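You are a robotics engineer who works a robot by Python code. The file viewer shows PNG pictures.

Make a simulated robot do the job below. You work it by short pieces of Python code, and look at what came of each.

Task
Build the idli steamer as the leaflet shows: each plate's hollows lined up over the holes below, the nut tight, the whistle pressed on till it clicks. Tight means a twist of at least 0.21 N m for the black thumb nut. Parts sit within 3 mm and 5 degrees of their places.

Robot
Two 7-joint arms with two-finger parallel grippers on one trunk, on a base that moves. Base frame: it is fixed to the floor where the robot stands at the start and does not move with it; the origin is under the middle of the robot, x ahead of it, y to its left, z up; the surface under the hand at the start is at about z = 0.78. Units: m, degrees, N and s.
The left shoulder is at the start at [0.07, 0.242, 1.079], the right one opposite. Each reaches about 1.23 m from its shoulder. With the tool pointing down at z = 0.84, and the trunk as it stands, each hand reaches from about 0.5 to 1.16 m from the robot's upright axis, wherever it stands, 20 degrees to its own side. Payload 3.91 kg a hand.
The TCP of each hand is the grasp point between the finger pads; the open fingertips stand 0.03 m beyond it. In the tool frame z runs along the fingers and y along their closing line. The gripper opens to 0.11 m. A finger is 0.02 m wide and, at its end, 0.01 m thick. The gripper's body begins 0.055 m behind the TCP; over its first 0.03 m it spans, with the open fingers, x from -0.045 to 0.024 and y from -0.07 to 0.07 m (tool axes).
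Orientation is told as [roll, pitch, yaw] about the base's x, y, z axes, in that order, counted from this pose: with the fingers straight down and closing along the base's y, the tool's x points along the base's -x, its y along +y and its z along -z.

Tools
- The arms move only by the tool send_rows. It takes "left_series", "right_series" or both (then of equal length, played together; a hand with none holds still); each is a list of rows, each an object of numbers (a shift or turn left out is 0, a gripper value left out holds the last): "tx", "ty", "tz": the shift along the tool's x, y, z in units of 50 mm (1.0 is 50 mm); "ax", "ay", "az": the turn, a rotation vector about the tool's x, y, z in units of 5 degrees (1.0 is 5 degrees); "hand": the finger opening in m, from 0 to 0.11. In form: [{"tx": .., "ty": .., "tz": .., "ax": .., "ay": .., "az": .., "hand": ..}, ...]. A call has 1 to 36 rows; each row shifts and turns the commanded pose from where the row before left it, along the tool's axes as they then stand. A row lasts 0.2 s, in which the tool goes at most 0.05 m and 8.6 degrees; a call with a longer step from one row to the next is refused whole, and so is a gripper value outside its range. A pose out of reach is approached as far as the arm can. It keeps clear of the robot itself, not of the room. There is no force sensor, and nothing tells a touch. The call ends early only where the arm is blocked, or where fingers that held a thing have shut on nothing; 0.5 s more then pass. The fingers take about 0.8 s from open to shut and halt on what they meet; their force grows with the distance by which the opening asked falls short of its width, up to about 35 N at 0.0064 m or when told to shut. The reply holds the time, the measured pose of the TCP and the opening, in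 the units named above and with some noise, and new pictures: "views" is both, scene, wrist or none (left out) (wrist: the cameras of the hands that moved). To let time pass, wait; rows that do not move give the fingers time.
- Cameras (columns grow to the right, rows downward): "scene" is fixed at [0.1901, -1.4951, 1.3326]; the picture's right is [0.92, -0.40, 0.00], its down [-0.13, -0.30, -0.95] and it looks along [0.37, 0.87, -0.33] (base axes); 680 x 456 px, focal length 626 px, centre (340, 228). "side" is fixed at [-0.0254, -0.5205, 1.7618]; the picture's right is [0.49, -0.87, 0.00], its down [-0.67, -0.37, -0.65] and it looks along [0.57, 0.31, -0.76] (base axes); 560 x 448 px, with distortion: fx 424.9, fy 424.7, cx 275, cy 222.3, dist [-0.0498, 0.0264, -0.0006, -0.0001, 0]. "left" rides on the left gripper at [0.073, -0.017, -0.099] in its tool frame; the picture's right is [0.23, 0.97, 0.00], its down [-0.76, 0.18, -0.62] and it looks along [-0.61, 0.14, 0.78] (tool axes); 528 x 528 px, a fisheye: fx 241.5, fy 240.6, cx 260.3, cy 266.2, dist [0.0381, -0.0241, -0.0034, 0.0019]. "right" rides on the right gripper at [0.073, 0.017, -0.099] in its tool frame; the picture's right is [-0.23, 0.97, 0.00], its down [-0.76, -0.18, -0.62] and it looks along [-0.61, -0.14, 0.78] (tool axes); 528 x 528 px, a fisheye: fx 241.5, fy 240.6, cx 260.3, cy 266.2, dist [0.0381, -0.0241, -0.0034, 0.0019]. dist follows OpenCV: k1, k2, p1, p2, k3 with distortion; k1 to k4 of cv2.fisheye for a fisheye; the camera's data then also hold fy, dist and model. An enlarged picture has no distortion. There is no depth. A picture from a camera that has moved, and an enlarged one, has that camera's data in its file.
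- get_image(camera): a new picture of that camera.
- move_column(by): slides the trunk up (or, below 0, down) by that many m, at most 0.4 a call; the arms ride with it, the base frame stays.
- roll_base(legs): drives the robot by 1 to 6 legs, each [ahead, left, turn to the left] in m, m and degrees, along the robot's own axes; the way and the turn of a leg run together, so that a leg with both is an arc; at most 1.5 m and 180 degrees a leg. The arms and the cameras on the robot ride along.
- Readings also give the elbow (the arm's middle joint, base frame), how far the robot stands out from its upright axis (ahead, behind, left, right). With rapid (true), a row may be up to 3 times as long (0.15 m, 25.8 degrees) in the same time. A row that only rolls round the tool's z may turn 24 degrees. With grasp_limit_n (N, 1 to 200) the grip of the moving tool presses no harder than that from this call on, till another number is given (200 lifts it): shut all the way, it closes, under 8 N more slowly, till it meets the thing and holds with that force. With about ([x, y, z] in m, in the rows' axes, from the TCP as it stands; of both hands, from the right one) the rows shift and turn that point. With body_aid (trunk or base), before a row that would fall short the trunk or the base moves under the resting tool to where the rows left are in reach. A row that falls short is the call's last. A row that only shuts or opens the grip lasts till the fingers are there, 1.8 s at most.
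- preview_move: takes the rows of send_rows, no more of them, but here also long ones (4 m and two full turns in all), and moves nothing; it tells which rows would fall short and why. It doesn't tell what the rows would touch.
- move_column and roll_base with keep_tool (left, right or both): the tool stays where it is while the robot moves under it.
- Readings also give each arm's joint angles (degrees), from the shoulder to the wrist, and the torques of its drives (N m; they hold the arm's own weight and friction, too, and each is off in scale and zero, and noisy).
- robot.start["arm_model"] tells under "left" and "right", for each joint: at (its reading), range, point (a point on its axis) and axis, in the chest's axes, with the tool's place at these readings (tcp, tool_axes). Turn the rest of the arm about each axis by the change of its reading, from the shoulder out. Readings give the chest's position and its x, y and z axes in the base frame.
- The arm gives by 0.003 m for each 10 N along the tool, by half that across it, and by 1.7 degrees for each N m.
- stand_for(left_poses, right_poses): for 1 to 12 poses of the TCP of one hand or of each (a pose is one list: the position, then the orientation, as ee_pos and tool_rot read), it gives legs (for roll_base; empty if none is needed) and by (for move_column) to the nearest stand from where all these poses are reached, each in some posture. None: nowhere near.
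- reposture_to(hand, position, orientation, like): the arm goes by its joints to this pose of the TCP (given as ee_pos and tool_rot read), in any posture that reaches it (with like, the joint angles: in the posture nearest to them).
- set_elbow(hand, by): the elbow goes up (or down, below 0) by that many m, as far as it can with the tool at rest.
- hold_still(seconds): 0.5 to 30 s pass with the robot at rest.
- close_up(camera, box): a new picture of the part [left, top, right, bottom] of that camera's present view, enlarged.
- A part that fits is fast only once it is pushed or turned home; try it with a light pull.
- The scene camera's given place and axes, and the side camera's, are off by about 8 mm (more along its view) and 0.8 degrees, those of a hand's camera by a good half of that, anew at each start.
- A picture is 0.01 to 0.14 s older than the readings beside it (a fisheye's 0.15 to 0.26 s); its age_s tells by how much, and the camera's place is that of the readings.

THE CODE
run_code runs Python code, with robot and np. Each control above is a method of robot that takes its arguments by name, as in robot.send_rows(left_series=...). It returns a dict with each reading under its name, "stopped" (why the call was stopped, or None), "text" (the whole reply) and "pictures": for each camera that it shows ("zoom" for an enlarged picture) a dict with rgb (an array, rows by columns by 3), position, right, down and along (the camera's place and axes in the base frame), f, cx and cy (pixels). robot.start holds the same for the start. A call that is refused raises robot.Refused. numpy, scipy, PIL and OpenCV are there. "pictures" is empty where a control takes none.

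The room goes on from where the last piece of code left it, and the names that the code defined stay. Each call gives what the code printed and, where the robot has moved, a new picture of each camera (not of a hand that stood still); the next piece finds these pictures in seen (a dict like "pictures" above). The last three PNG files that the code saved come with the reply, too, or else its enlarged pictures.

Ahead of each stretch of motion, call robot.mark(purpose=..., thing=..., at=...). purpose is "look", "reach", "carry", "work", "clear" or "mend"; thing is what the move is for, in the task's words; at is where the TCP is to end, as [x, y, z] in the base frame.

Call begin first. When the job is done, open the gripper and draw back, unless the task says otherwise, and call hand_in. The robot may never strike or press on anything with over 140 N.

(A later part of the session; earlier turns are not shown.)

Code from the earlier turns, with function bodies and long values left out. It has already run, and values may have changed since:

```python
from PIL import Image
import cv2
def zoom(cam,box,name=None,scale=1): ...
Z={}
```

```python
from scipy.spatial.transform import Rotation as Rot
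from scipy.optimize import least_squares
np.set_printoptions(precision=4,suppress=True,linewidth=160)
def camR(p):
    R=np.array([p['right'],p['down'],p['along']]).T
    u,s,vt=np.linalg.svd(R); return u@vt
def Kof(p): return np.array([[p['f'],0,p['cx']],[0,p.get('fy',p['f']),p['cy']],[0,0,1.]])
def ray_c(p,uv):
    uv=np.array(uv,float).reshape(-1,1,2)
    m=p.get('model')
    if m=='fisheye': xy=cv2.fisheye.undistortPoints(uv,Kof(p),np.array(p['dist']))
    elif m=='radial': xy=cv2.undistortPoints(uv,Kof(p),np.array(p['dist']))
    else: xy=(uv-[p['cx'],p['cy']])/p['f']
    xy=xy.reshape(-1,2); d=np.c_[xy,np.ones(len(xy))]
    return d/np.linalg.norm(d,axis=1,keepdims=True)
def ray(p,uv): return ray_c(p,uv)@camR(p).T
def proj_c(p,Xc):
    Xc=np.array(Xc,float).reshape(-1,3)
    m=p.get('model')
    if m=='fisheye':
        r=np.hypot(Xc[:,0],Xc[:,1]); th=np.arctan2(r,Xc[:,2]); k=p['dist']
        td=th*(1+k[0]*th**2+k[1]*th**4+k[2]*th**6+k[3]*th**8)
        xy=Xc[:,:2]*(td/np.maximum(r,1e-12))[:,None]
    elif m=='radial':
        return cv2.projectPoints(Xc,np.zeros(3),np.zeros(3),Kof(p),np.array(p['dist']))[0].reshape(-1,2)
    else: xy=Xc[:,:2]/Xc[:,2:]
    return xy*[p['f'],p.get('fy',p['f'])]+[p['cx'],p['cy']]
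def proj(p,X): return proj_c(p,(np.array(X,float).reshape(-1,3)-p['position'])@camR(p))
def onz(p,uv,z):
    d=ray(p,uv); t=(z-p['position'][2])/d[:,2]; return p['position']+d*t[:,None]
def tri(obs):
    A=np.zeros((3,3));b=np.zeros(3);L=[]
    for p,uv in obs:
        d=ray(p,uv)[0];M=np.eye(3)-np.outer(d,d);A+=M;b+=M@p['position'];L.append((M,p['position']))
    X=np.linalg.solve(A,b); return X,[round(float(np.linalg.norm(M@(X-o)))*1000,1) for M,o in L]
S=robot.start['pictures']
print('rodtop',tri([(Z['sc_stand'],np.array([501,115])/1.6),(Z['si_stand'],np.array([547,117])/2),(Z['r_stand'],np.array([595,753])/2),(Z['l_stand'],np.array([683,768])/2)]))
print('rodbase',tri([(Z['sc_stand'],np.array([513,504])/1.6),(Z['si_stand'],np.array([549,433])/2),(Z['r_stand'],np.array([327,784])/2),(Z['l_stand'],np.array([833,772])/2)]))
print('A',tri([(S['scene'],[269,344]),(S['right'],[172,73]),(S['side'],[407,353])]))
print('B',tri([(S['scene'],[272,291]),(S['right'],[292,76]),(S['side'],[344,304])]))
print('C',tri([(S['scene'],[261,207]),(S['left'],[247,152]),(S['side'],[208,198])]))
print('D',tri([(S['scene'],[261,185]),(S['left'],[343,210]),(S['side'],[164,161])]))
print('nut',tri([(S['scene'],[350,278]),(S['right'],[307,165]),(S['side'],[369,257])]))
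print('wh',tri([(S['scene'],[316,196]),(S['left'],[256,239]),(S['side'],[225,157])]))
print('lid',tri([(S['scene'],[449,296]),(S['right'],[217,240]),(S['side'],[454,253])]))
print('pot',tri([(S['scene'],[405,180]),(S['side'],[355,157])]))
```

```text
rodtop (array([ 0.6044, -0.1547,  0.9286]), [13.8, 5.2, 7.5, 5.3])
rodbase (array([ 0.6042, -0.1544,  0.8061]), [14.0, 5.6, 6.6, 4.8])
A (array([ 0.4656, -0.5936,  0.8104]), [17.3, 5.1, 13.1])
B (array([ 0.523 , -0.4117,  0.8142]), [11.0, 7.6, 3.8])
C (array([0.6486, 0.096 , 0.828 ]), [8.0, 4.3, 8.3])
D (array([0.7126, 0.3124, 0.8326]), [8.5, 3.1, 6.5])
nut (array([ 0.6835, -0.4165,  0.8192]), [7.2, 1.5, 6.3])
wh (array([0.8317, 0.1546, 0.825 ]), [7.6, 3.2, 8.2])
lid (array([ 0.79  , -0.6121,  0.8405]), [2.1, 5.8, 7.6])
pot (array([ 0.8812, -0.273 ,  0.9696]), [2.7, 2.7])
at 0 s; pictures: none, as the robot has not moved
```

```python
def zoom_at(cam,base,X,rad,name=None,scale=1,h=0.0):
    a=np.linspace(0,2*np.pi,24)
    P=np.r_[np.c_[X[0]+rad*np.cos(a),X[1]+rad*np.sin(a),np.full(24,X[2]-h)],np.c_[X[0]+rad*np.cos(a),X[1]+rad*np.sin(a),np.full(24,X[2]+h)]]
    uv=proj(base,P);H,W=base['rgb'].shape[:2]
    box=[max(0,np.floor(uv[:,0].min())),max(0,np.floor(uv[:,1].min())),min(W,np.ceil(uv[:,0].max())),min(H,np.ceil(uv[:,1].max()))]
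    return zoom(cam,box,name,scale)
boxes={('scene','A'):[210,315,330,392],('scene','B'):[218,268,326,332],('scene','C'):[212,175,312,235],('scene','D'):[212,170,312,230],
('side','A'):[362,320,450,385],('side','B'):[303,272,385,344],('side','C'):[170,172,246,232],('side','D'):[128,135,202,193],
('right','A'):[124,22,230,124],('right','B'):[234,25,348,129],('right','C'):[472,108,520,180],
('left','C'):[199,105,297,199],('left','D'):[298,167,382,247],('left','B'):[30,68,80,126]}
ZP={k:zoom(k[0],b) for k,b in boxes.items()}
def montage(ims,name,cols=4,sz=400):
    rows=(len(ims)+cols-1)//cols
    M=Image.new('RGB',(cols*sz,rows*sz))
    for i,im in enumerate(ims):
        im=Image.fromarray(im); im.thumbnail((sz,sz)); M.paste(im,((i%cols)*sz,(i//cols)*sz))
    M.save(name)
def blobs(p,amin=6,amax=2500,k=25,thr=0.55):
    g=cv2.cvtColor(p['rgb'],cv2.COLOR_RGB2GRAY).astype(np.float32)
    bg=cv2.morphologyEx(g,cv2.MORPH_CLOSE,cv2.getStructuringElement(cv2.MORPH_ELLIPSE,(k,k)))
    ratio=g/np.maximum(bg,1)
    m=((ratio<thr)&(bg>60)).astype(np.uint8)
    n,lab,st,ce=cv2.connectedComponentsWithStats(m)
    out=[]
    for i in range(1,n):
        a=st[i,4]
        if a<amin or a>amax: continue
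        mm=lab==i
        ys,xs=np.nonzero(mm); C=np.cov(np.c_[xs,ys].T)+np.eye(2)/12; ev=np.linalg.eigvalsh(C)
        if ev[1]/ev[0]>25 or a/(4*np.pi*np.sqrt(ev[0]*ev[1]))<0.88: continue
        md=cv2.dilate(mm.astype(np.uint8),np.ones((3,3),np.uint8))>0
        w=np.clip(0.85-ratio,0,0.45)*md
        ys,xs=np.nonzero(md); ww=w[ys,xs]
        out.append([(xs*ww).sum()/ww.sum(),(ys*ww).sum()/ww.sum(),a])
    return np.array(out).reshape(-1,3)
ims=[];BL={}
for k,p in ZP.items():
    b=blobs(p);BL[k]=b;im=p['rgb'].copy()
    for x,y,a in b: cv2.circle(im,(int(round(x)),int(round(y))),10,(255,0,0),1)
    cv2.putText(im,str(k),(5,25),0,0.8,(255,255,0),2)
    ims.append(im);print(k,len(b),p['f'])
montage(ims[:8],'a.png',3,520);montage(ims[8:],'b.png',3,520)
```

```text
('scene', 'A') 18 3549.7
('scene', 'B') 16 3944.2
('scene', 'C') 25 4259.7
('scene', 'D') 25 4259.7
('side', 'A') 8 2641.2
('side', 'B') 15 2598.4
('side', 'C') 14 3116.2
('side', 'D') 14 3175.4
('right', 'A') 14 263.5
('right', 'B') 19 517.0
('right', 'C') 10 323.4
('left', 'C') 13 1027.6
('left', 'D') 15 1248.1
('left', 'B') 12 402.4
at 0 s; pictures: a.png, b.png
```

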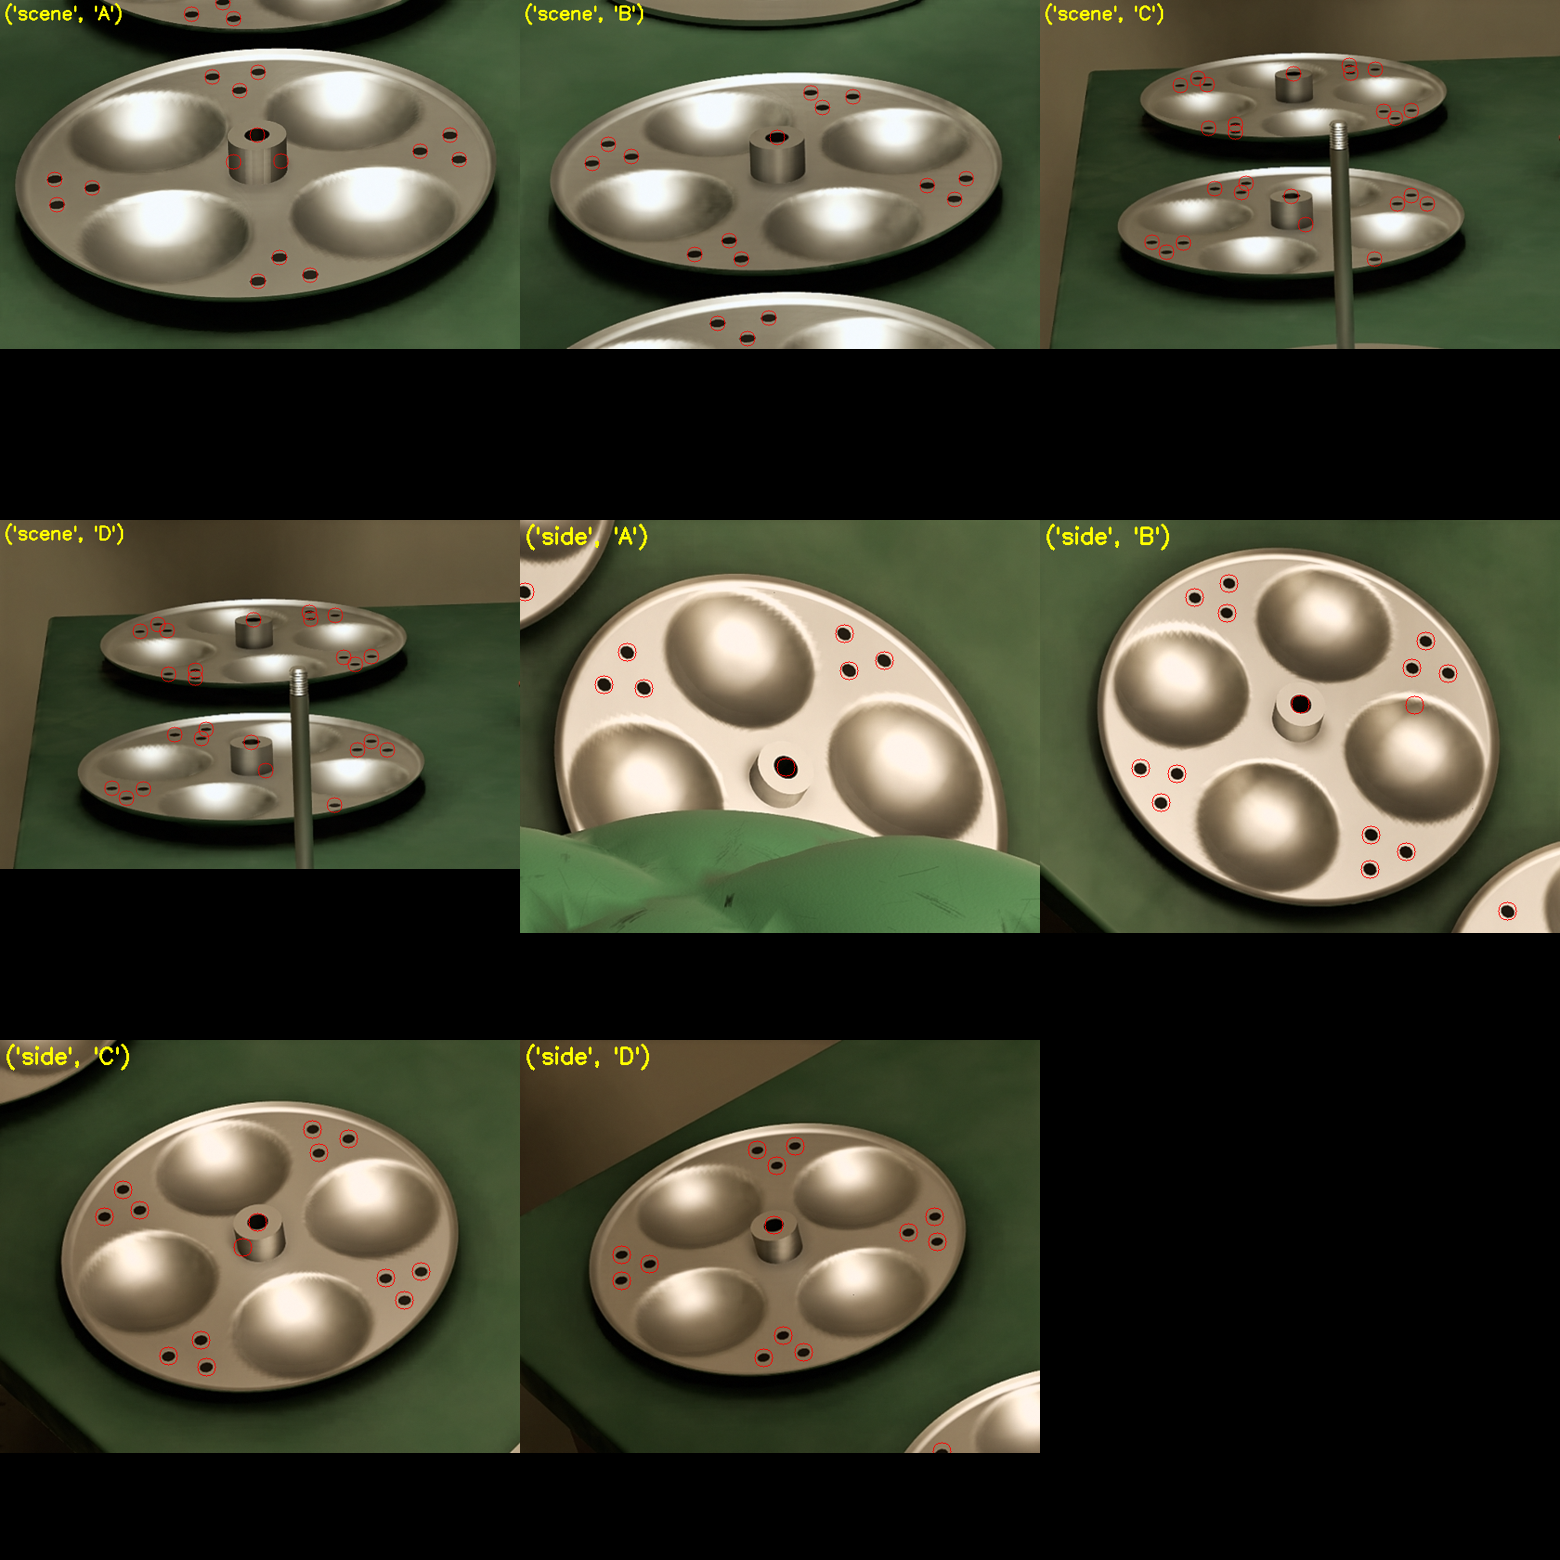

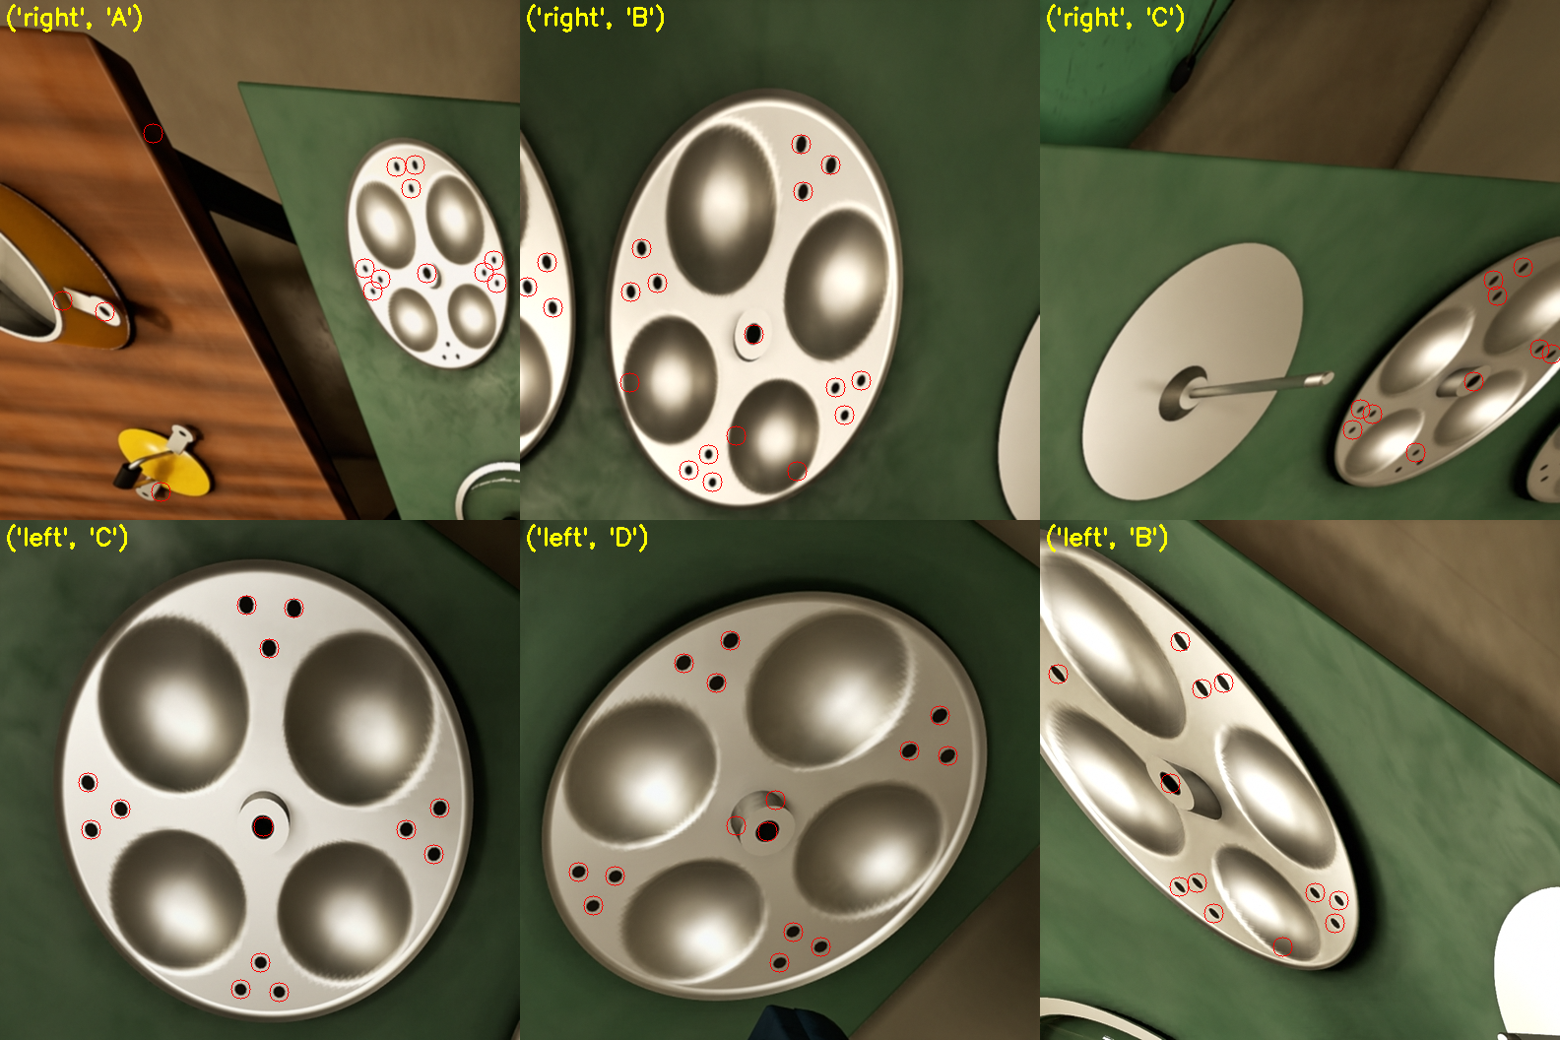

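```python
p=ZP[('left','C')];P=onz(p,BL[('left','C')][:,:2]+.5,0.80);c=P.mean(0);d=P-c
print(c);print(np.c_[np.hypot(d[:,0],d[:,1]),np.degrees(np.arctan2(d[:,1],d[:,0]))])
def plate_local(r1,r2,dl,h):
    L=[]
    for k in range(4):
        for r,a in((r1,0),(r2,dl),(r2,-dl)):
            t=np.radians(90*k+a);L.append([r*np.cos(t),r*np.sin(t),0])
    L.append([0,0,h]);return np.array(L)
def Rz(d): return Rot.from_euler('z',d,degrees=True).as_matrix()
def plate_pts(x,y,z,yaw,pm): return plate_local(*pm)@Rz(yaw).T+[x,y,z]
```

```text
[0.6588 0.1009 0.8   ]
[[   0.0749 -163.5376]
 [   0.0749 -177.4961]
 [   0.0611 -170.5272]
 [   0.0746  -87.7084]
 [   0.0747  106.6814]
 [   0.0608  -80.7393]
 [   0.003    -0.8381]
 [   0.0609   99.7011]
 [   0.0745  -73.6956]
 [   0.0746   92.6801]
 [   0.0606    9.5604]
 [   0.0744    2.5078]
 [   0.0744   16.5633]]
at 0 s; pictures: none, as the robot has not moved
```

```python
PM=[0.0608,0.0747,7.0,0.018]
def match_plate(p,b,z,c0,pm=None,tol=0.005,search=0.05):
    # find pose by back-projection; returns (x,y,yaw),[(idx,uv)]
    pm=pm or PM
    uv=b[:,:2]+.5
    P=onz(p,uv,z)[:,:2];Pt=onz(p,uv,z+pm[3])[:,:2]
    best=None
    for i in range(len(b)):
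        if np.linalg.norm(Pt[i]-c0[:2])>search: continue
        for yaw in np.arange(-45,45,1.):
            M=plate_pts(*Pt[i],z,yaw,pm)[:12,:2]
            D=np.linalg.norm(M[:,None]-P[None],axis=2).min(1)
            s=np.minimum(D,0.008).sum()
            if best is None or s<best[0]: best=(s,i,yaw)
    s,i,yaw=best;x=np.r_[Pt[i],yaw,1.0]
    for it in range(3):
        M=(plate_local(*pm)[:12]*x[3]@Rz(x[2]).T)[:,:2]+x[:2]
        D=np.linalg.norm(M[:,None]-P[None],axis=2);j=D.argmin(1);ok=D.min(1)<(0.007 if it==0 else tol*0.6)
        x=least_squares(lambda x:(((plate_local(*pm)[:12]*x[3]@Rz(x[2]).T)[:,:2]+x[:2])[ok]-P[j[ok]]).ravel()*1e3,x).x
    return x,[(int(k),uv[j[k]]) for k in range(12) if ok[k]]+[(12,uv[i])]
C0={'A':[0.4656,-0.5936],'B':[0.523,-0.4117],'C':[0.655,0.1],'D':[0.7126,0.3124]}
MT={}
for k,p in ZP.items():
    x,m=match_plate(p,BL[k],0.797,np.array(C0[k[1]]),search=0.1);MT[k]=(x,m);print(k,x,len(m))
```

```text
('scene', 'A') [  0.4457  -0.6057 -10.5673   1.0407] 13
('scene', 'B') [  0.5101  -0.4117 -35.2165   1.0449] 13
('scene', 'C') [0.6474 0.1164 1.9291 1.0355] 6
('scene', 'D') [  0.7193   0.3644 -49.8801   1.0323] 3
('side', 'A') [  0.4646  -0.599  -10.8234   1.008 ] 7
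('side', 'B') [  0.5285  -0.4132 -35.4253   1.0127] 13
('side', 'C') [0.6651 0.1015 9.1943 1.0202] 13
('side', 'D') [ 0.737   0.3305 39.8476  1.0233] 13
('right', 'A') [  0.468   -0.5956 -10.4584   0.99  ] 10
('right', 'B') [  0.5292  -0.413  -35.0959   0.993 ] 13
('right', 'C') [0.6587 0.0928 9.4237 1.0015] 10
('left', 'C') [0.6592 0.1009 9.4992 1.0058] 13
('left', 'D') [ 0.7282  0.3264 40.1246  1.0079] 13
('left', 'B') [  0.5288  -0.4079 -35.0646   1.0035] 11
at 0 s; pictures: none, as the robot has not moved
```

```python
CAL={c:np.zeros(6) for c in ['scene','side','left','right']}
def cor(p,cam,cal=None,extra=None):
    c=(cal or CAL)[cam]
    R=camR(p);R2=R@Rot.from_rotvec(c[:3]).as_matrix();pos=p['position']+R@c[3:]
    if extra is not None:
        R2=Rot.from_rotvec(extra[:3]).as_matrix()@R2;pos=pos+extra[3:]
    q=dict(p);q['position']=pos;q['right'],q['down'],q['along']=R2.T;return q
class Prob:
    def __init__(s): s.v={};s.pri={}
    def add(s,n,val,sig=None,mean=None):
        val=np.atleast_1d(np.array(val,float));s.v[n]=val
        if sig is not None: s.pri[n]=(val.copy() if mean is None else np.array(mean,float),np.array(sig,float)*np.ones(len(val)))
    def solve(s,fun,loss='soft_l1',show=()):
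        ns=list(s.v);ix=np.cumsum([0]+[len(s.v[n]) for n in ns])
        un=lambda x:{n:x[ix[i]:ix[i+1]] for i,n in enumerate(ns)}
        def F(x):
            v=un(x);return np.concatenate([np.ravel(r) for r in fun(v)]+[(v[n]-m)/sg for n,(m,sg) in s.pri.items()])
        r=least_squares(F,np.concatenate([s.v[n] for n in ns]),loss=loss,f_scale=2.0,x_scale='jac',max_nfev=60)
        s.v=un(r.x);s.sd=un(np.sqrt(np.abs(np.diag(np.linalg.pinv(r.jac.T@r.jac,rcond=1e-18)))));s.r=r
        for n in (ns if show=='all' else show): print(n,s.v[n],'+-',s.sd[n])
        return s.v
pts_obs={'rodtop':[('scene',Z['sc_stand'],np.array([501,115])/1.6),('side',Z['si_stand'],np.array([547.5,117.5])/2),('right',Z['r_stand'],np.array([595.5,753.5])/2),('left',Z['l_stand'],np.array([683.5,768.5])/2)]}
def setup():
    pr=Prob()
    for c in CAL:
        k=1 if c in('scene','side') else 0.55
        pr.add(c,CAL[c],np.array([.008,.008,.008,.005,.005,.009])*k,np.zeros(6))
    pr.add('pm',PM);pr.add('z',0.797)
    for n in 'ABCD': pr.add(n,MT[('side',n)][0][:3])
    pr.add('rodtop',[0.604,-0.155,0.928])
    return pr
def fun(v):
    out=[]
    for k,(x,m) in MT.items():
        if k in skip: continue
        p=cor(ZP[k],k[0],v);X=plate_pts(v[k[1]][0],v[k[1]][1],v['z'][0],v[k[1]][2],v['pm'])
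        idx=[i for i,_ in m];uv=np.array([u for _,u in m])
        out.append((proj(p,X[idx])-uv)/0.5)
    for n,o in pts_obs.items():
        for c,p,uv in o: out.append((proj(cor(p,c,v),v[n])-uv)/1.0)
    return out
skip=[('scene','C'),('scene','D')]
pr=setup();v=pr.solve(fun,show='all')
print([round(float(np.sqrt((r**2).mean())),2) for r in fun(v)])
for k in skip:
    p=cor(ZP[k],k[0],v);X=plate_pts(v[k[1]][0],v[k[1]][1],v['z'][0],v[k[1]][2],v['pm']);u=proj(p,X);b=BL[k][:,:2]+.5
    D=np.linalg.norm(u[:,None]-b[None],axis=2);print(D.min(1))
    MT[k]=(None,[(i,b[D[i].argmin()]) for i in range(13) if D[i].min()<4])
skip=[]
v=pr.solve(fun,show='all')
print([round(float(np.sqrt((r**2).mean())),2) for r in fun(v)])
```

```text
scene [-0.0073  0.0067 -0.0039  0.0061  0.0008  0.0244] +- [0.0005 0.0023 0.001  0.0036 0.003  0.0071]
side [-0.0075  0.0022 -0.0044 -0.0037 -0.0011 -0.0036] +- [0.0009 0.0017 0.0019 0.0024 0.0022 0.0051]
left [ 0.0007 -0.0029  0.0006  0.0016 -0.0015  0.0017] +- [0.001  0.0016 0.0019 0.0026 0.0021 0.0031]
right [-0.001  -0.0045 -0.0012 -0.0032  0.0012 -0.0033] +- [0.0018 0.0015 0.0019 0.0025 0.0019 0.003 ]
pm [0.0622 0.0763 6.9995 0.0148] +- [0.0003 0.0004 0.0182 0.0001]
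z [0.7875] +- [0.0036]
A [  0.4629  -0.6041 -10.6155] +- [0.0025 0.0029 0.1406]
B [  0.5265  -0.4161 -35.2085] +- [0.0024 0.0023 0.1383]
C [0.6602 0.1012 9.3769] +- [0.0028 0.0027 0.1393]
D [ 0.7305  0.3298 40.0104] +- [0.0032 0.0036 0.1402]
rodtop [ 0.6085 -0.1559  0.9184] +- [0.0025 0.0021 0.0032]
[0.15, 0.2, 0.15, 0.17, 0.09, 0.07, 0.11, 0.07, 0.1, 0.1, 0.08, 0.11, 0.4, 0.02, 0.36, 0.45]
[ 0.9458  0.9428  0.928   0.8854  1.2242  0.9646  0.9822  0.9427  0.9856 37.5977  0.9176 43.2689  0.9138]
[1.1156 0.9946 1.0018 1.0269 1.0094 1.1361 1.0219 1.0019 0.9924 1.0857 1.0959 1.0326 1.0407]
scene [-0.0068  0.0067 -0.0037  0.0059  0.0013  0.0246] +- [0.0002 0.0022 0.0009 0.0036 0.003  0.0071]
side [-0.0076  0.0023 -0.0045 -0.0039 -0.0013 -0.0037] +- [0.0008 0.0017 0.0019 0.0024 0.0022 0.0051]
left [ 0.0007 -0.0029  0.0006  0.0016 -0.0015  0.0015] +- [0.001  0.0016 0.0019 0.0026 0.0021 0.0031]
right [-0.001  -0.0046 -0.0013 -0.0031  0.0013 -0.0034] +- [0.0018 0.0015 0.0019 0.0025 0.0019 0.003 ]
pm [0.0622 0.0762 6.9995 0.0148] +- [0.0003 0.0004 0.0174 0.0001]
z [0.7877] +- [0.0036]
A [  0.4629  -0.6041 -10.6197] +- [0.0025 0.0029 0.1396]
B [  0.5265  -0.416  -35.2097] +- [0.0024 0.0023 0.1382]
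C [0.6601 0.1012 9.3826] +- [0.0028 0.0027 0.1385]
D [ 0.7304  0.3297 40.0126] +- [0.0032 0.0036 0.1389]
rodtop [ 0.6084 -0.1559  0.9187] +- [0.0025 0.0021 0.0032]
[0.19, 0.28, 0.29, 0.22, 0.2, 0.21, 0.12, 0.08, 0.14, 0.09, 0.1, 0.12, 0.07, 0.11, 0.34, 0.09, 0.32, 0.41]
at 0 s; pictures: none, as the robot has not moved
```

```python
for c in CAL: CAL[c]=v[c].copy()
PM=list(v['pm'])
from scipy.ndimage import map_coordinates,gaussian_filter1d
def circ(c,r,a,R=None):
    a=np.radians(a);L=np.c_[r*np.cos(a),r*np.sin(a),np.zeros(len(a))]
    if R is not None: L=L@R.T
    return L+c
def edge_pts(p,c,r,angs,w=5,sign=0,minc=8,R=None):
    angs=np.array(angs,float)
    u=proj(p,circ(c,r,angs,R));t=proj(p,circ(c,r,angs+.5,R))-u;t/=np.linalg.norm(t,axis=1,keepdims=True)
    n=np.c_[t[:,1],-t[:,0]];o=proj(p,circ(c,r*1.01,angs,R))-u;n*=np.sign((n*o).sum(1))[:,None]
    s=np.arange(-w,w+.01,.25);im=p['rgb'].astype(float);H,W=im.shape[:2];out=[]
    for ui,ni in zip(u,n):
        q=ui+s[:,None]*ni-.5
        if q.min()<0 or q[:,0].max()>W-1 or q[:,1].max()>H-1: continue
        pr_=np.array([map_coordinates(im[...,k],[q[:,1],q[:,0]],order=1) for k in range(3)])
        g=gaussian_filter1d(pr_,3,axis=1,order=1,mode='nearest')*4
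        m=np.linalg.norm(g,axis=0)/1.73
        if sign: m=m*(np.sign(g.sum(0))==sign)
        j=m.argmax()
        if m[j]<minc or j in(0,len(s)-1): continue
        out.append(ui+s[j]*ni)
    return np.array(out).reshape(-1,2)
def circ_res(p,uv,c,r,R=None):
    # pixel distance from uv to projected circle
    if len(uv)==0: return np.zeros(0)
    R_=np.eye(3) if R is None else R
    d=ray(p,uv)@R_;o=(p['position']-c)@R_;P=o+d*(-o[2]/d[:,2])[:,None];a=np.degrees(np.arctan2(P[:,1],P[:,0]))
    for it in range(2):
        u=proj(p,circ(c,r,a,R));t=(proj(p,circ(c,r,a+.1,R))-u)/.1
        if it==0: a=a+np.clip(((uv-u)*t).sum(1)/(t*t).sum(1),-5,5)
    t/=np.linalg.norm(t,axis=1,keepdims=True);e=uv-u
    return e[:,0]*t[:,1]-e[:,1]*t[:,0]
def fit_circle(views,x0,ws=(10,4,2),fix={},verbose=True):
    # views: (cam,p,angs,sign)
    x=np.array(x0,float)
    for k_,v_ in fix.items(): x[k_]=v_
    free=[i for i in range(4) if i not in fix]
    ps=[cor(p,c) if c else p for c,p,_,_ in views]
    for w in ws:
        E=[edge_pts(p,x[:3],x[3],vv[2],w,vv[3]) for p,vv in zip(ps,views)]
        def F(y):
            xx=x.copy();xx[free]=y;return np.concatenate([circ_res(p,e,xx[:3],xx[3]) for p,e in zip(ps,E)])
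        x[free]=least_squares(F,x[free],loss='cauchy',f_scale=max(.5,w/5),x_scale=1e-3).x
    rs=[circ_res(p,e,x[:3],x[3]) for p,e in zip(ps,E)]
    if verbose: print(x,[(len(r),round(float(np.median(abs(r))),2) if len(r) else None) for r in rs])
    return x,[(vv[0],vv[1],e[abs(r)<1.2]) for vv,e,r in zip(views,E,rs)]
def draw(p,cam,circs=(),pts=(),name=None,scale=2,lines=()):
    q=cor(p,cam) if cam else p;im=cv2.resize(p['rgb'],None,fx=scale,fy=scale,interpolation=cv2.INTER_CUBIC)
    for x in circs:
        for u in proj(q,circ(np.array(x[:3]),x[3],np.arange(0,360,6.),x[4] if len(x)>4 else None)):
            if abs(u).max()<1e4: cv2.circle(im,(int(u[0]*scale),int(u[1]*scale)),1,(0,255,255),-1)
    for X in pts:
        u=proj(q,X)[0]
        if abs(u).max()<1e4: cv2.drawMarker(im,(int(u[0]*scale),int(u[1]*scale)),(255,0,255),0,10,1)
    for a,b in lines:
        u=proj(q,np.linspace(a,b,12))*scale;cv2.polylines(im,[u.astype(np.int32)],False,(255,255,0),1)
    if name: Image.fromarray(im).save(name)
    return im
ALL=np.arange(0,360,4.)
def fit_pts(obs,x0,fix={}):
    x=np.array(x0,float)
    for k_,v_ in fix.items(): x[k_]=v_
    free=[i for i in range(4) if i not in fix]
    def F(y):
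        xx=x.copy();xx[free]=y;return np.concatenate([circ_res(cor(p,c),np.array(e,float),xx[:3],xx[3]) for c,p,e in obs])
    r=least_squares(F,x[free],x_scale=1e-3);x[free]=r.x;return x
x=fit_pts([('scene',Z['sc_pot'],np.array([[252,120],[832,132],[540,52],[600,201]])/1.6),('side',Z['si_pot'],np.array([[255,255],[866,310],[520,79],[600,485]])/2),('left',Z['l_pot'],np.array([[303,550],[420,481],[820,720]])/2)],[.88,-.27,.96,.1]);print(x)
potin,E_potin=fit_circle([('scene',Z['sc_pot'],ALL,1),('side',Z['si_pot'],ALL,1),('left',Z['l_pot'],ALL,1)],x,(3,2))
potout,_=fit_circle([('side',Z['si_pot'],ALL,-1),('left',Z['l_pot'],ALL,-1)],potin+[0,0,0,.006],(3,2),fix={2:potin[2]})
disc,E_disc=fit_circle([('scene',Z['sc_stand'],ALL,-1),('side',Z['si_stand'],ALL,-1),('left',Z['l_stand'],ALL,-1),('right',Z['r_stand'],ALL,-1)],[0.6084,-0.1559,0.78,0.09],(20,10,4,2))
Z['si_lid']=zoom('side',[400,225,495,305]);Z['r_lid']=zoom('right',[165,175,278,275])
x=fit_pts([('scene',Z['sc_lid'],np.array([[60,350],[1005,420],[450,167],[600,608],[200,528]])/1.6)],[.79,-.61,.79,.1],{2:0.787});print(x)
lidout,E_lid=fit_circle([('scene',Z['sc_lid'],ALL,-1),('side',Z['si_lid'],ALL,-1),('right',Z['r_lid'],ALL,-1)],x,(15,6,3,2))
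plrim,_=fit_circle([('scene',ZP['scene','B'],ALL,-1),('side',ZP['side','B'],ALL,-1),('right',ZP['right','B'],ALL,-1)],[*v['B'][:2],0.79,0.09],(15,6,3,2))
hub,_=fit_circle([('scene',ZP['scene','B'],ALL,0),('side',ZP['side','B'],ALL,0),('right',ZP['right','B'],ALL,0)],[*v['B'][:2],v['z'][0]+PM[3],0.011],(5,3,2))
bore,_=fit_circle([('scene',ZP['scene','B'],ALL,1),('side',ZP['side','B'],ALL,1),('right',ZP['right','B'],ALL,1)],[*v['B'][:2],v['z'][0]+PM[3],0.0045],(5,3,2))
draw(Z['si_pot'],'side',[potin,potout],name='a.png');draw(Z['r_lid'],'right',[lidout],name='b.png');draw(ZP['scene','B'],'scene',[plrim,hub,bore],name='c.png');
```

```text
[ 0.8936 -0.2709  0.9552  0.103 ]
[ 0.8938 -0.2704  0.955   0.1032] [(90, 0.02), (76, 0.01), (73, 0.0)]
[ 0.8939 -0.2704  0.955   0.1094] [(90, 0.03), (72, 0.02)]
[ 0.6085 -0.156   0.7795  0.0974] [(89, 0.01), (88, 0.01), (88, 0.23), (89, 0.25)]
[ 0.7937 -0.6236  0.787   0.109 ]
[ 0.7964 -0.6204  0.7854  0.1094] [(72, 0.03), (73, 0.25), (80, 0.24)]
[ 0.5266 -0.4156  0.7892  0.0871] [(36, 0.8), (90, 0.28), (90, 0.18)]
[ 0.5264 -0.4161  0.8026  0.0111] [(32, 0.06), (42, 0.22), (44, 0.28)]
[ 0.5264 -0.4161  0.8026  0.0046] [(90, 0.01), (90, 0.24), (90, 0.26)]
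at 0 s; pictures: a.png, b.png, c.png
```

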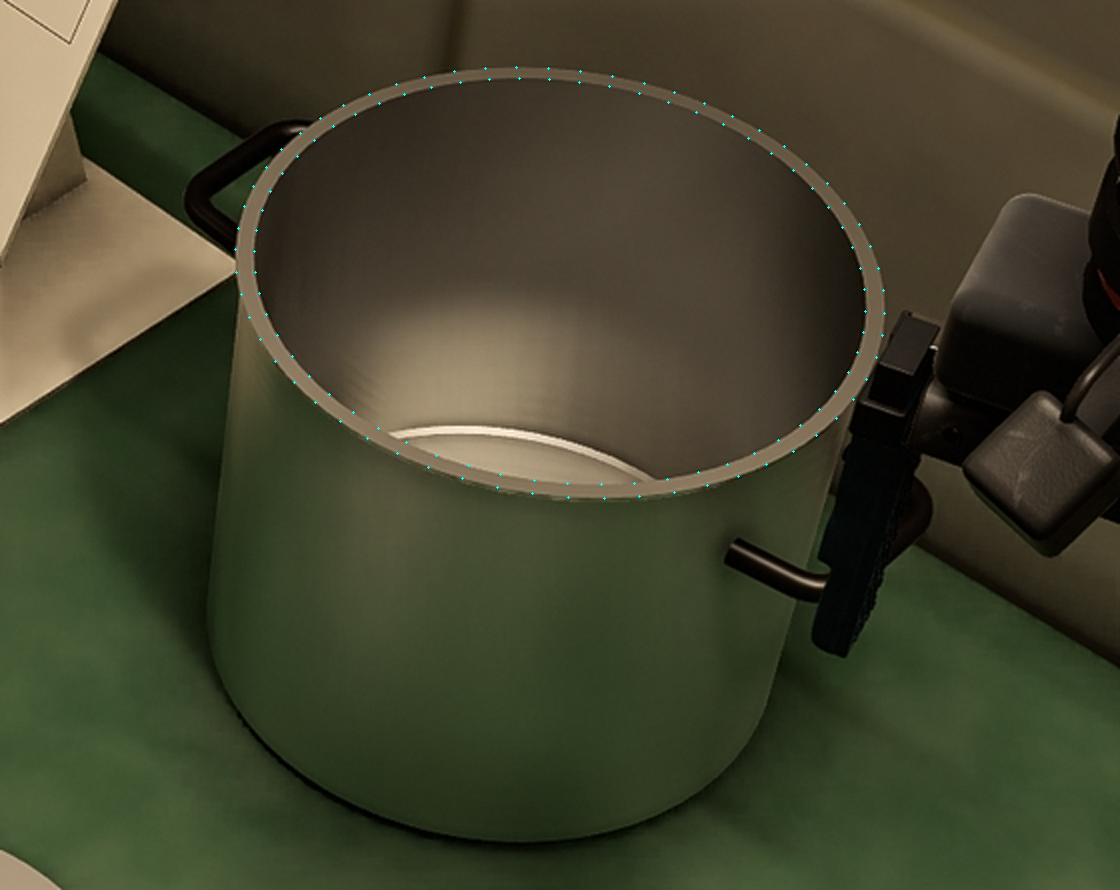

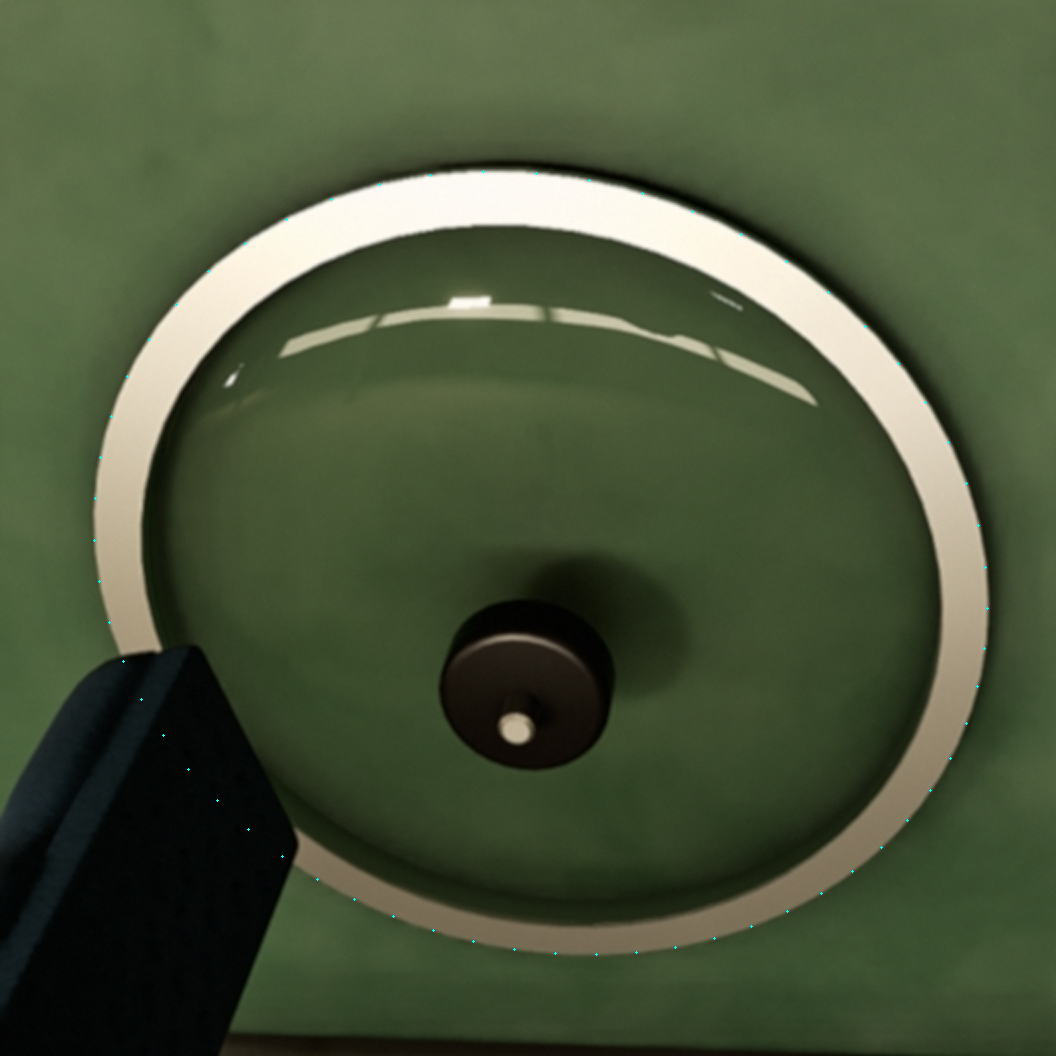

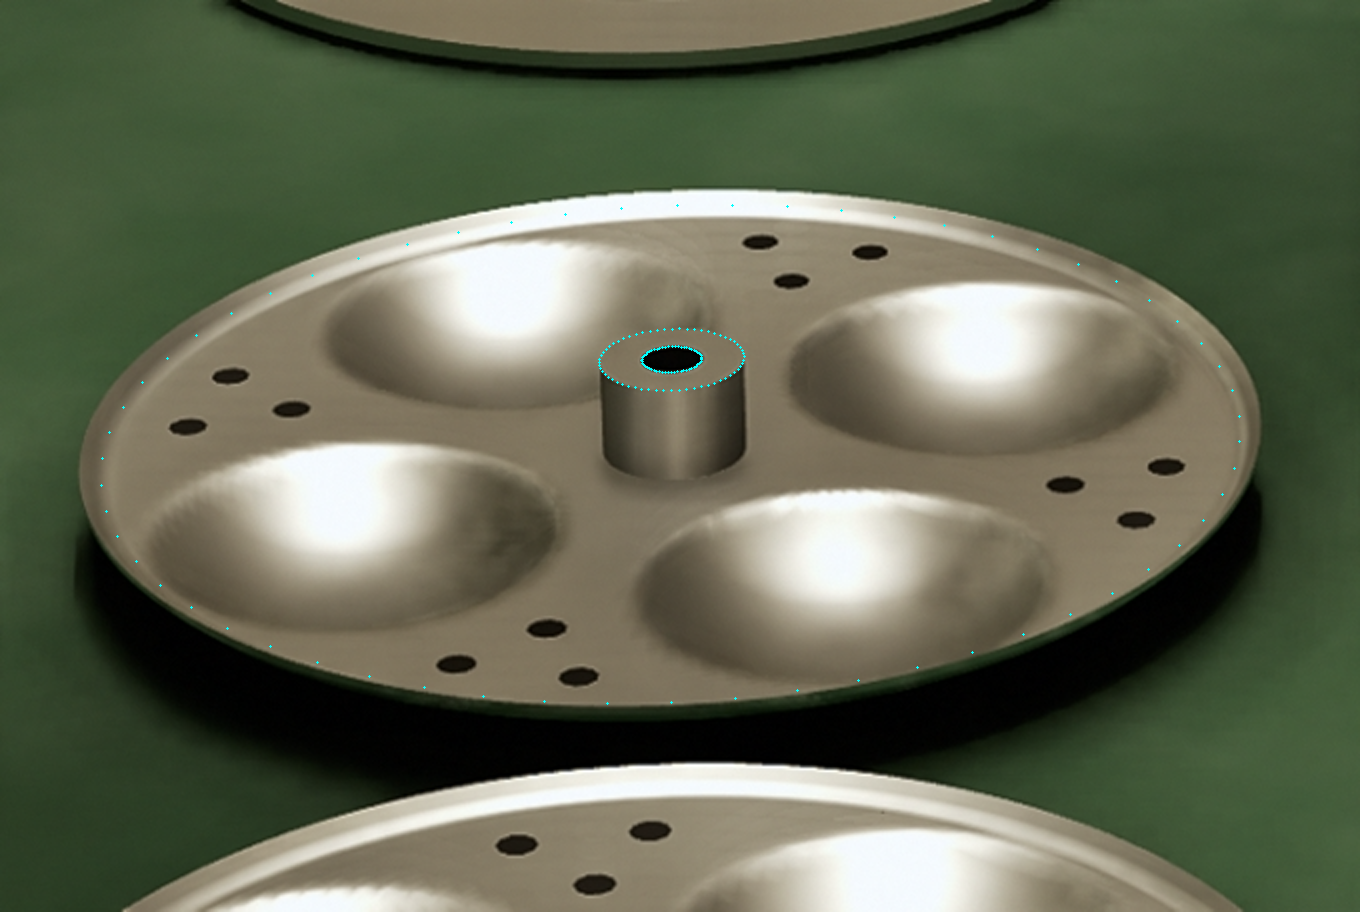

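```python
def axis_pt(p,cam,uv,xy):
    q=cor(p,cam) if cam else p;d=ray(q,uv);o=q['position'];h=np.array(xy)-o[:2];h/=np.linalg.norm(h)
    t=((np.array(xy)-o[:2])@h)/(d[:,:2]@h);P=o+d*t[:,None]
    return np.c_[(P[:,:2]-xy)@np.array([h[1],-h[0]]),P[:,2]]
print('stand',axis_pt(Z['sc_stand'],'scene',np.array([[488,155],[516,155],[495,350],[522,350],[473,505],[553,503],[443,550],[587,548],[501,115]])/1.6,disc[:2]))
Z['sc_nut']=zoom('scene',[330,270,372,298],'a.png',1.5);Z['sc_wh']=zoom('scene',[300,189,332,211],'b.png',1.5)
Z['si_nut']=zoom('side',[355,249,383,272]);Z['r_nut']=zoom('right',[287,146,327,186]);Z['si_wh']=zoom('side',[213,149,238,169]);Z['l_wh']=zoom('left',[238,220,274,256])
montage([Z[k]['rgb'] for k in['si_nut','r_nut','si_wh','l_wh']],'c.png',2,560)
```

```text
stand [[-0.0042  0.9063]
 [ 0.0041  0.906 ]
 [-0.0041  0.8448]
 [ 0.004   0.8445]
 [-0.0123  0.795 ]
 [ 0.0119  0.7947]
 [-0.0219  0.7806]
 [ 0.0219  0.7796]
 [ 0.      0.9185]]
at 0 s; pictures: a.png, b.png, c.png
```

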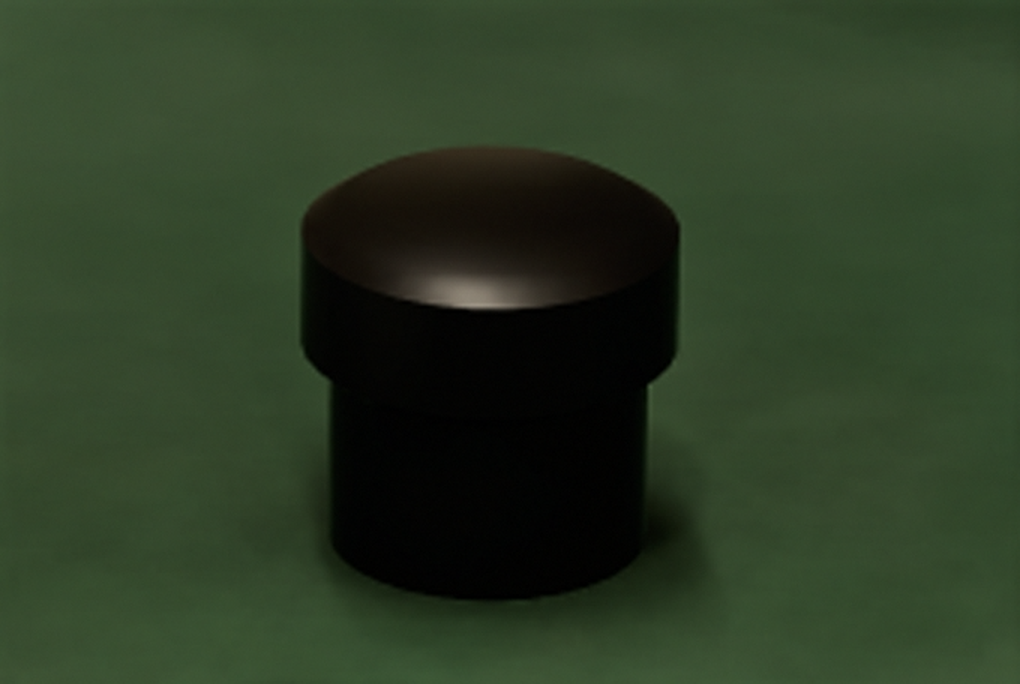

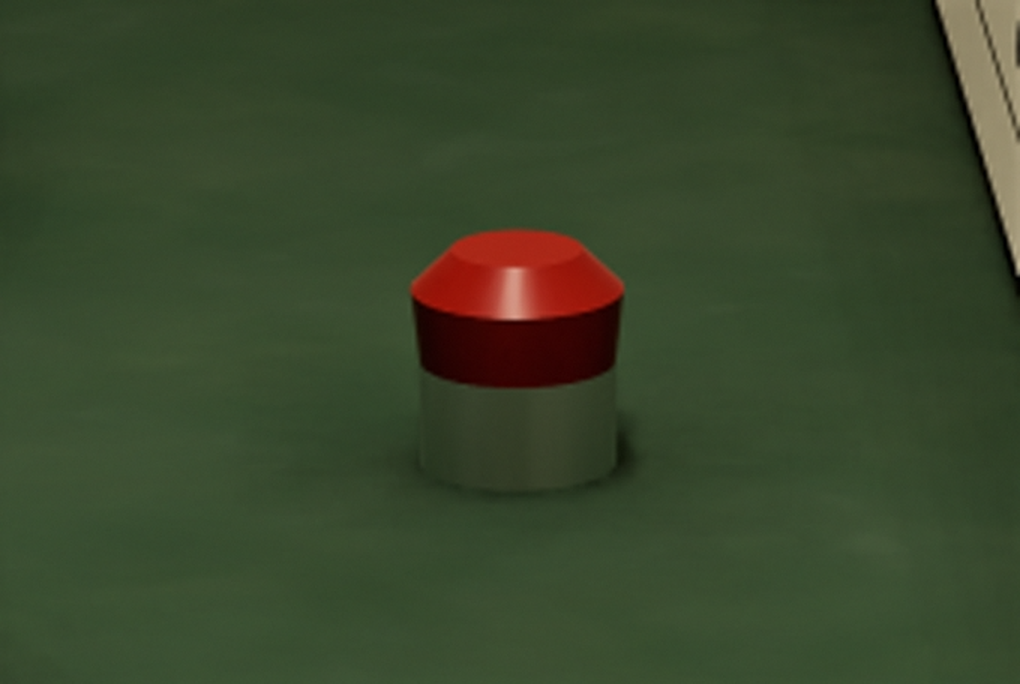

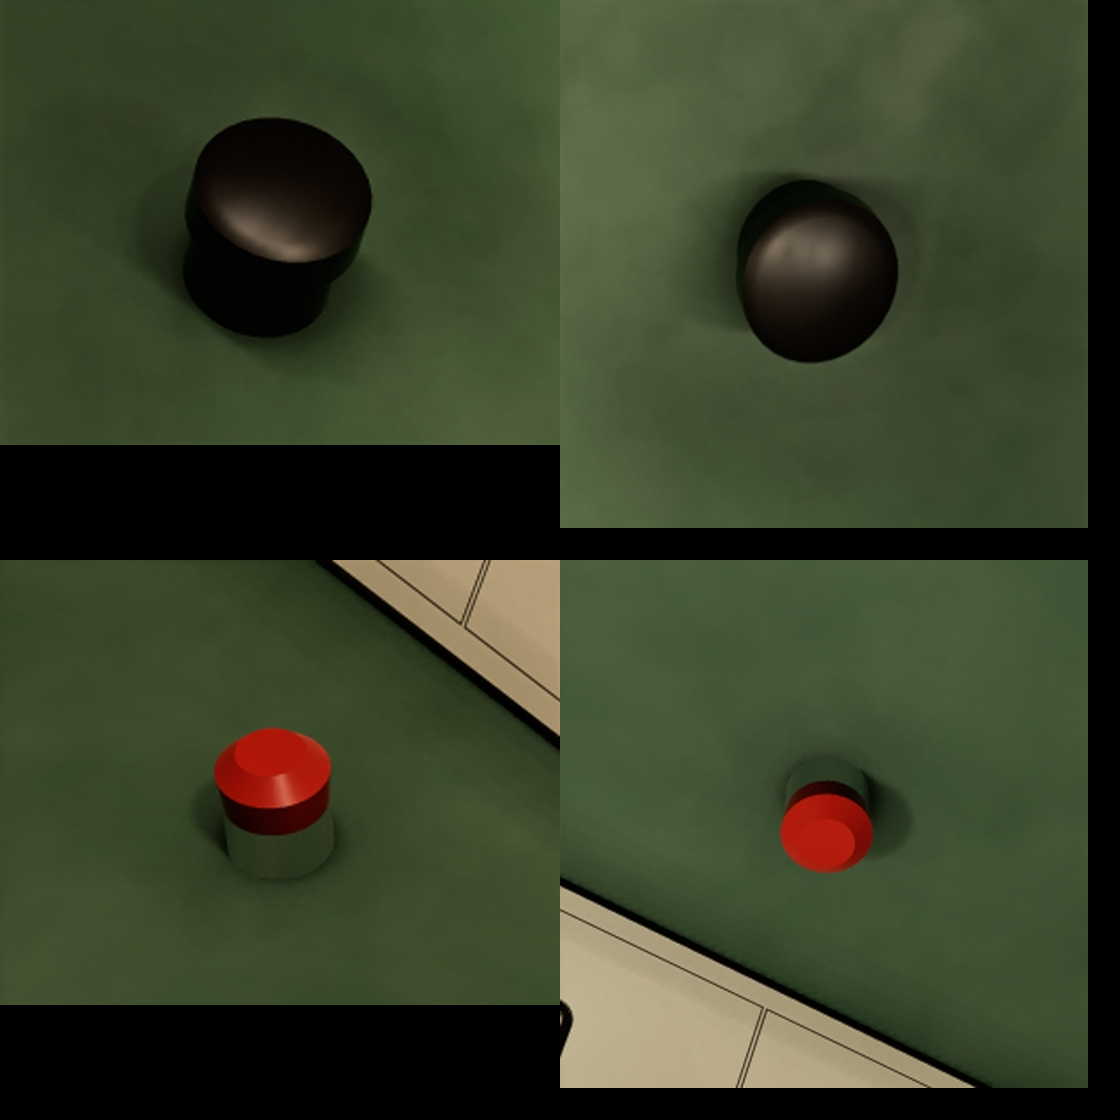

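```python
def tric(obs): return tri([(cor(p,c),uv) for c,p,uv in obs])
wh_obs=[('scene',Z['sc_wh'],np.array([518,248])/1.5),('side',Z['si_wh'],np.array([272,752-560])),('left',Z['l_wh'],np.array([826.5-560,843-560]))]
whtop,e=tric(wh_obs);print(whtop,e)
print('wh',axis_pt(Z['sc_wh'],'scene',np.array([[411,290],[625,290],[420,362],[616,362],[420,463],[617,463]])/1.5,whtop[:2]))
x=fit_pts([('scene',Z['sc_nut'],np.array([[302,232],[680,232],[490,309],[350,283],[630,285]])/1.5),('side',Z['si_nut'],[[372,200],[270,117],[297,262],[197,165]]),('right',Z['r_nut'],[[898-560,272],[810-560,362],[743-560,290],[830-560,200]])],[.68,-.41,.81,.016]);print(x);nutc=x
print('nut',axis_pt(Z['sc_nut'],'scene',np.array([[302,232],[680,232],[301,342],[678,342],[331,535],[645,535],[490,168]])/1.5,x[:2]))
lidtop,e=tric([('scene',Z['sc_lid'],np.array([539,166])/1.6),('right',Z['r_lid'],np.array([516,729])/2)]);print(lidtop,e)
print('lid',axis_pt(Z['sc_lid'],'scene',np.array([[521,176],[557,178],[520,208],[555,210],[449,216],[622,224],[447,258],[620,266],[475,302],[586,308]])/1.6,lidout[:2]))
# handles
def on_cyl(p,cam,uv,xy,r,far=False):
    q=cor(p,cam);d=ray(q,uv)[0];o=q['position'];f=o[:2]-xy;a=d[:2]@d[:2];b=2*f@d[:2];c=f@f-r*r
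    t=(-b+(1 if far else -1)*np.sqrt(b*b-4*a*c))/2/a;P=o+t*d;return P,np.degrees(np.arctan2(P[1]-xy[1],P[0]-xy[0]))
print(axis_pt(Z['sc_pot'],'scene',np.array([[240,400],[825,400]])/1.6,potin[:2]))
Z['sc_h']=zoom('scene',[392,195,440,227],'a.png',1.5)
print(on_cyl(Z['sc_pot'],'scene',np.array([508,304])/1.6,potin[:2],0.106),on_cyl(Z['sc_pot'],'scene',np.array([706,298])/1.6,potin[:2],0.106),on_cyl(Z['si_pot'],'side',np.array([733,552])/2,potin[:2],0.106))
print('ring',on_cyl(Z['si_pot'],'side',np.array([530,430])/2,potin[:2],0.1032,True),on_cyl(Z['si_pot'],'side',np.array([530,439])/2,potin[:2],0.1032,True))
print('pot base',on_cyl(Z['sc_pot'],'scene',np.array([530,689])/1.6,potin[:2],0.106))
Z['si_ring']=zoom('side',[335,168,368,190],'b.png',1.5)
Z['sc_disc']=zoom('scene',[225,245,275,275],'c.png',1.5)
```

```text
[0.848  0.1614 0.8017] [0.1, 0.2, 0.3]
wh [[-0.013   0.7965]
 [ 0.0131  0.7964]
 [-0.012   0.7874]
 [ 0.012   0.7872]
 [-0.0121  0.7744]
 [ 0.012   0.7743]]
[ 0.6923 -0.4194  0.8025  0.016 ]
nut [[-0.016   0.8022]
 [ 0.016   0.8026]
 [-0.016   0.792 ]
 [ 0.016   0.7925]
 [-0.0133  0.774 ]
 [ 0.0134  0.7744]
 [-0.0001  0.8083]]
[ 0.796  -0.6202  0.8376] [0.2, 0.2]
lid [[-0.0042  0.8348]
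 [ 0.004   0.8351]
 [-0.0039  0.8266]
 [ 0.0041  0.8269]
 [-0.02    0.823 ]
 [ 0.0195  0.8249]
 [-0.0198  0.8121]
 [ 0.0198  0.8141]
 [-0.0127  0.8014]
 [ 0.0128  0.8025]]
[[-0.1064  0.8448]
 [ 0.1073  0.8539]]
(array([ 0.8342, -0.3581,  0.9193]), np.float64(-124.2277289532765)) (array([ 0.9006, -0.3762,  0.9186]), np.float64(-86.33006216278814)) (array([ 0.84  , -0.3618,  0.9124]), np.float64(-120.51773427978374))
ring (array([ 0.9938, -0.2449,  0.785 ]), np.float64(14.322422754447578)) (array([ 0.994 , -0.2456,  0.7803]), np.float64(13.94446909348887))
pot base (array([ 0.8452, -0.3646,  0.7793]), np.float64(-117.28961376474926))
at 0 s; pictures: a.png, b.png, c.png
```

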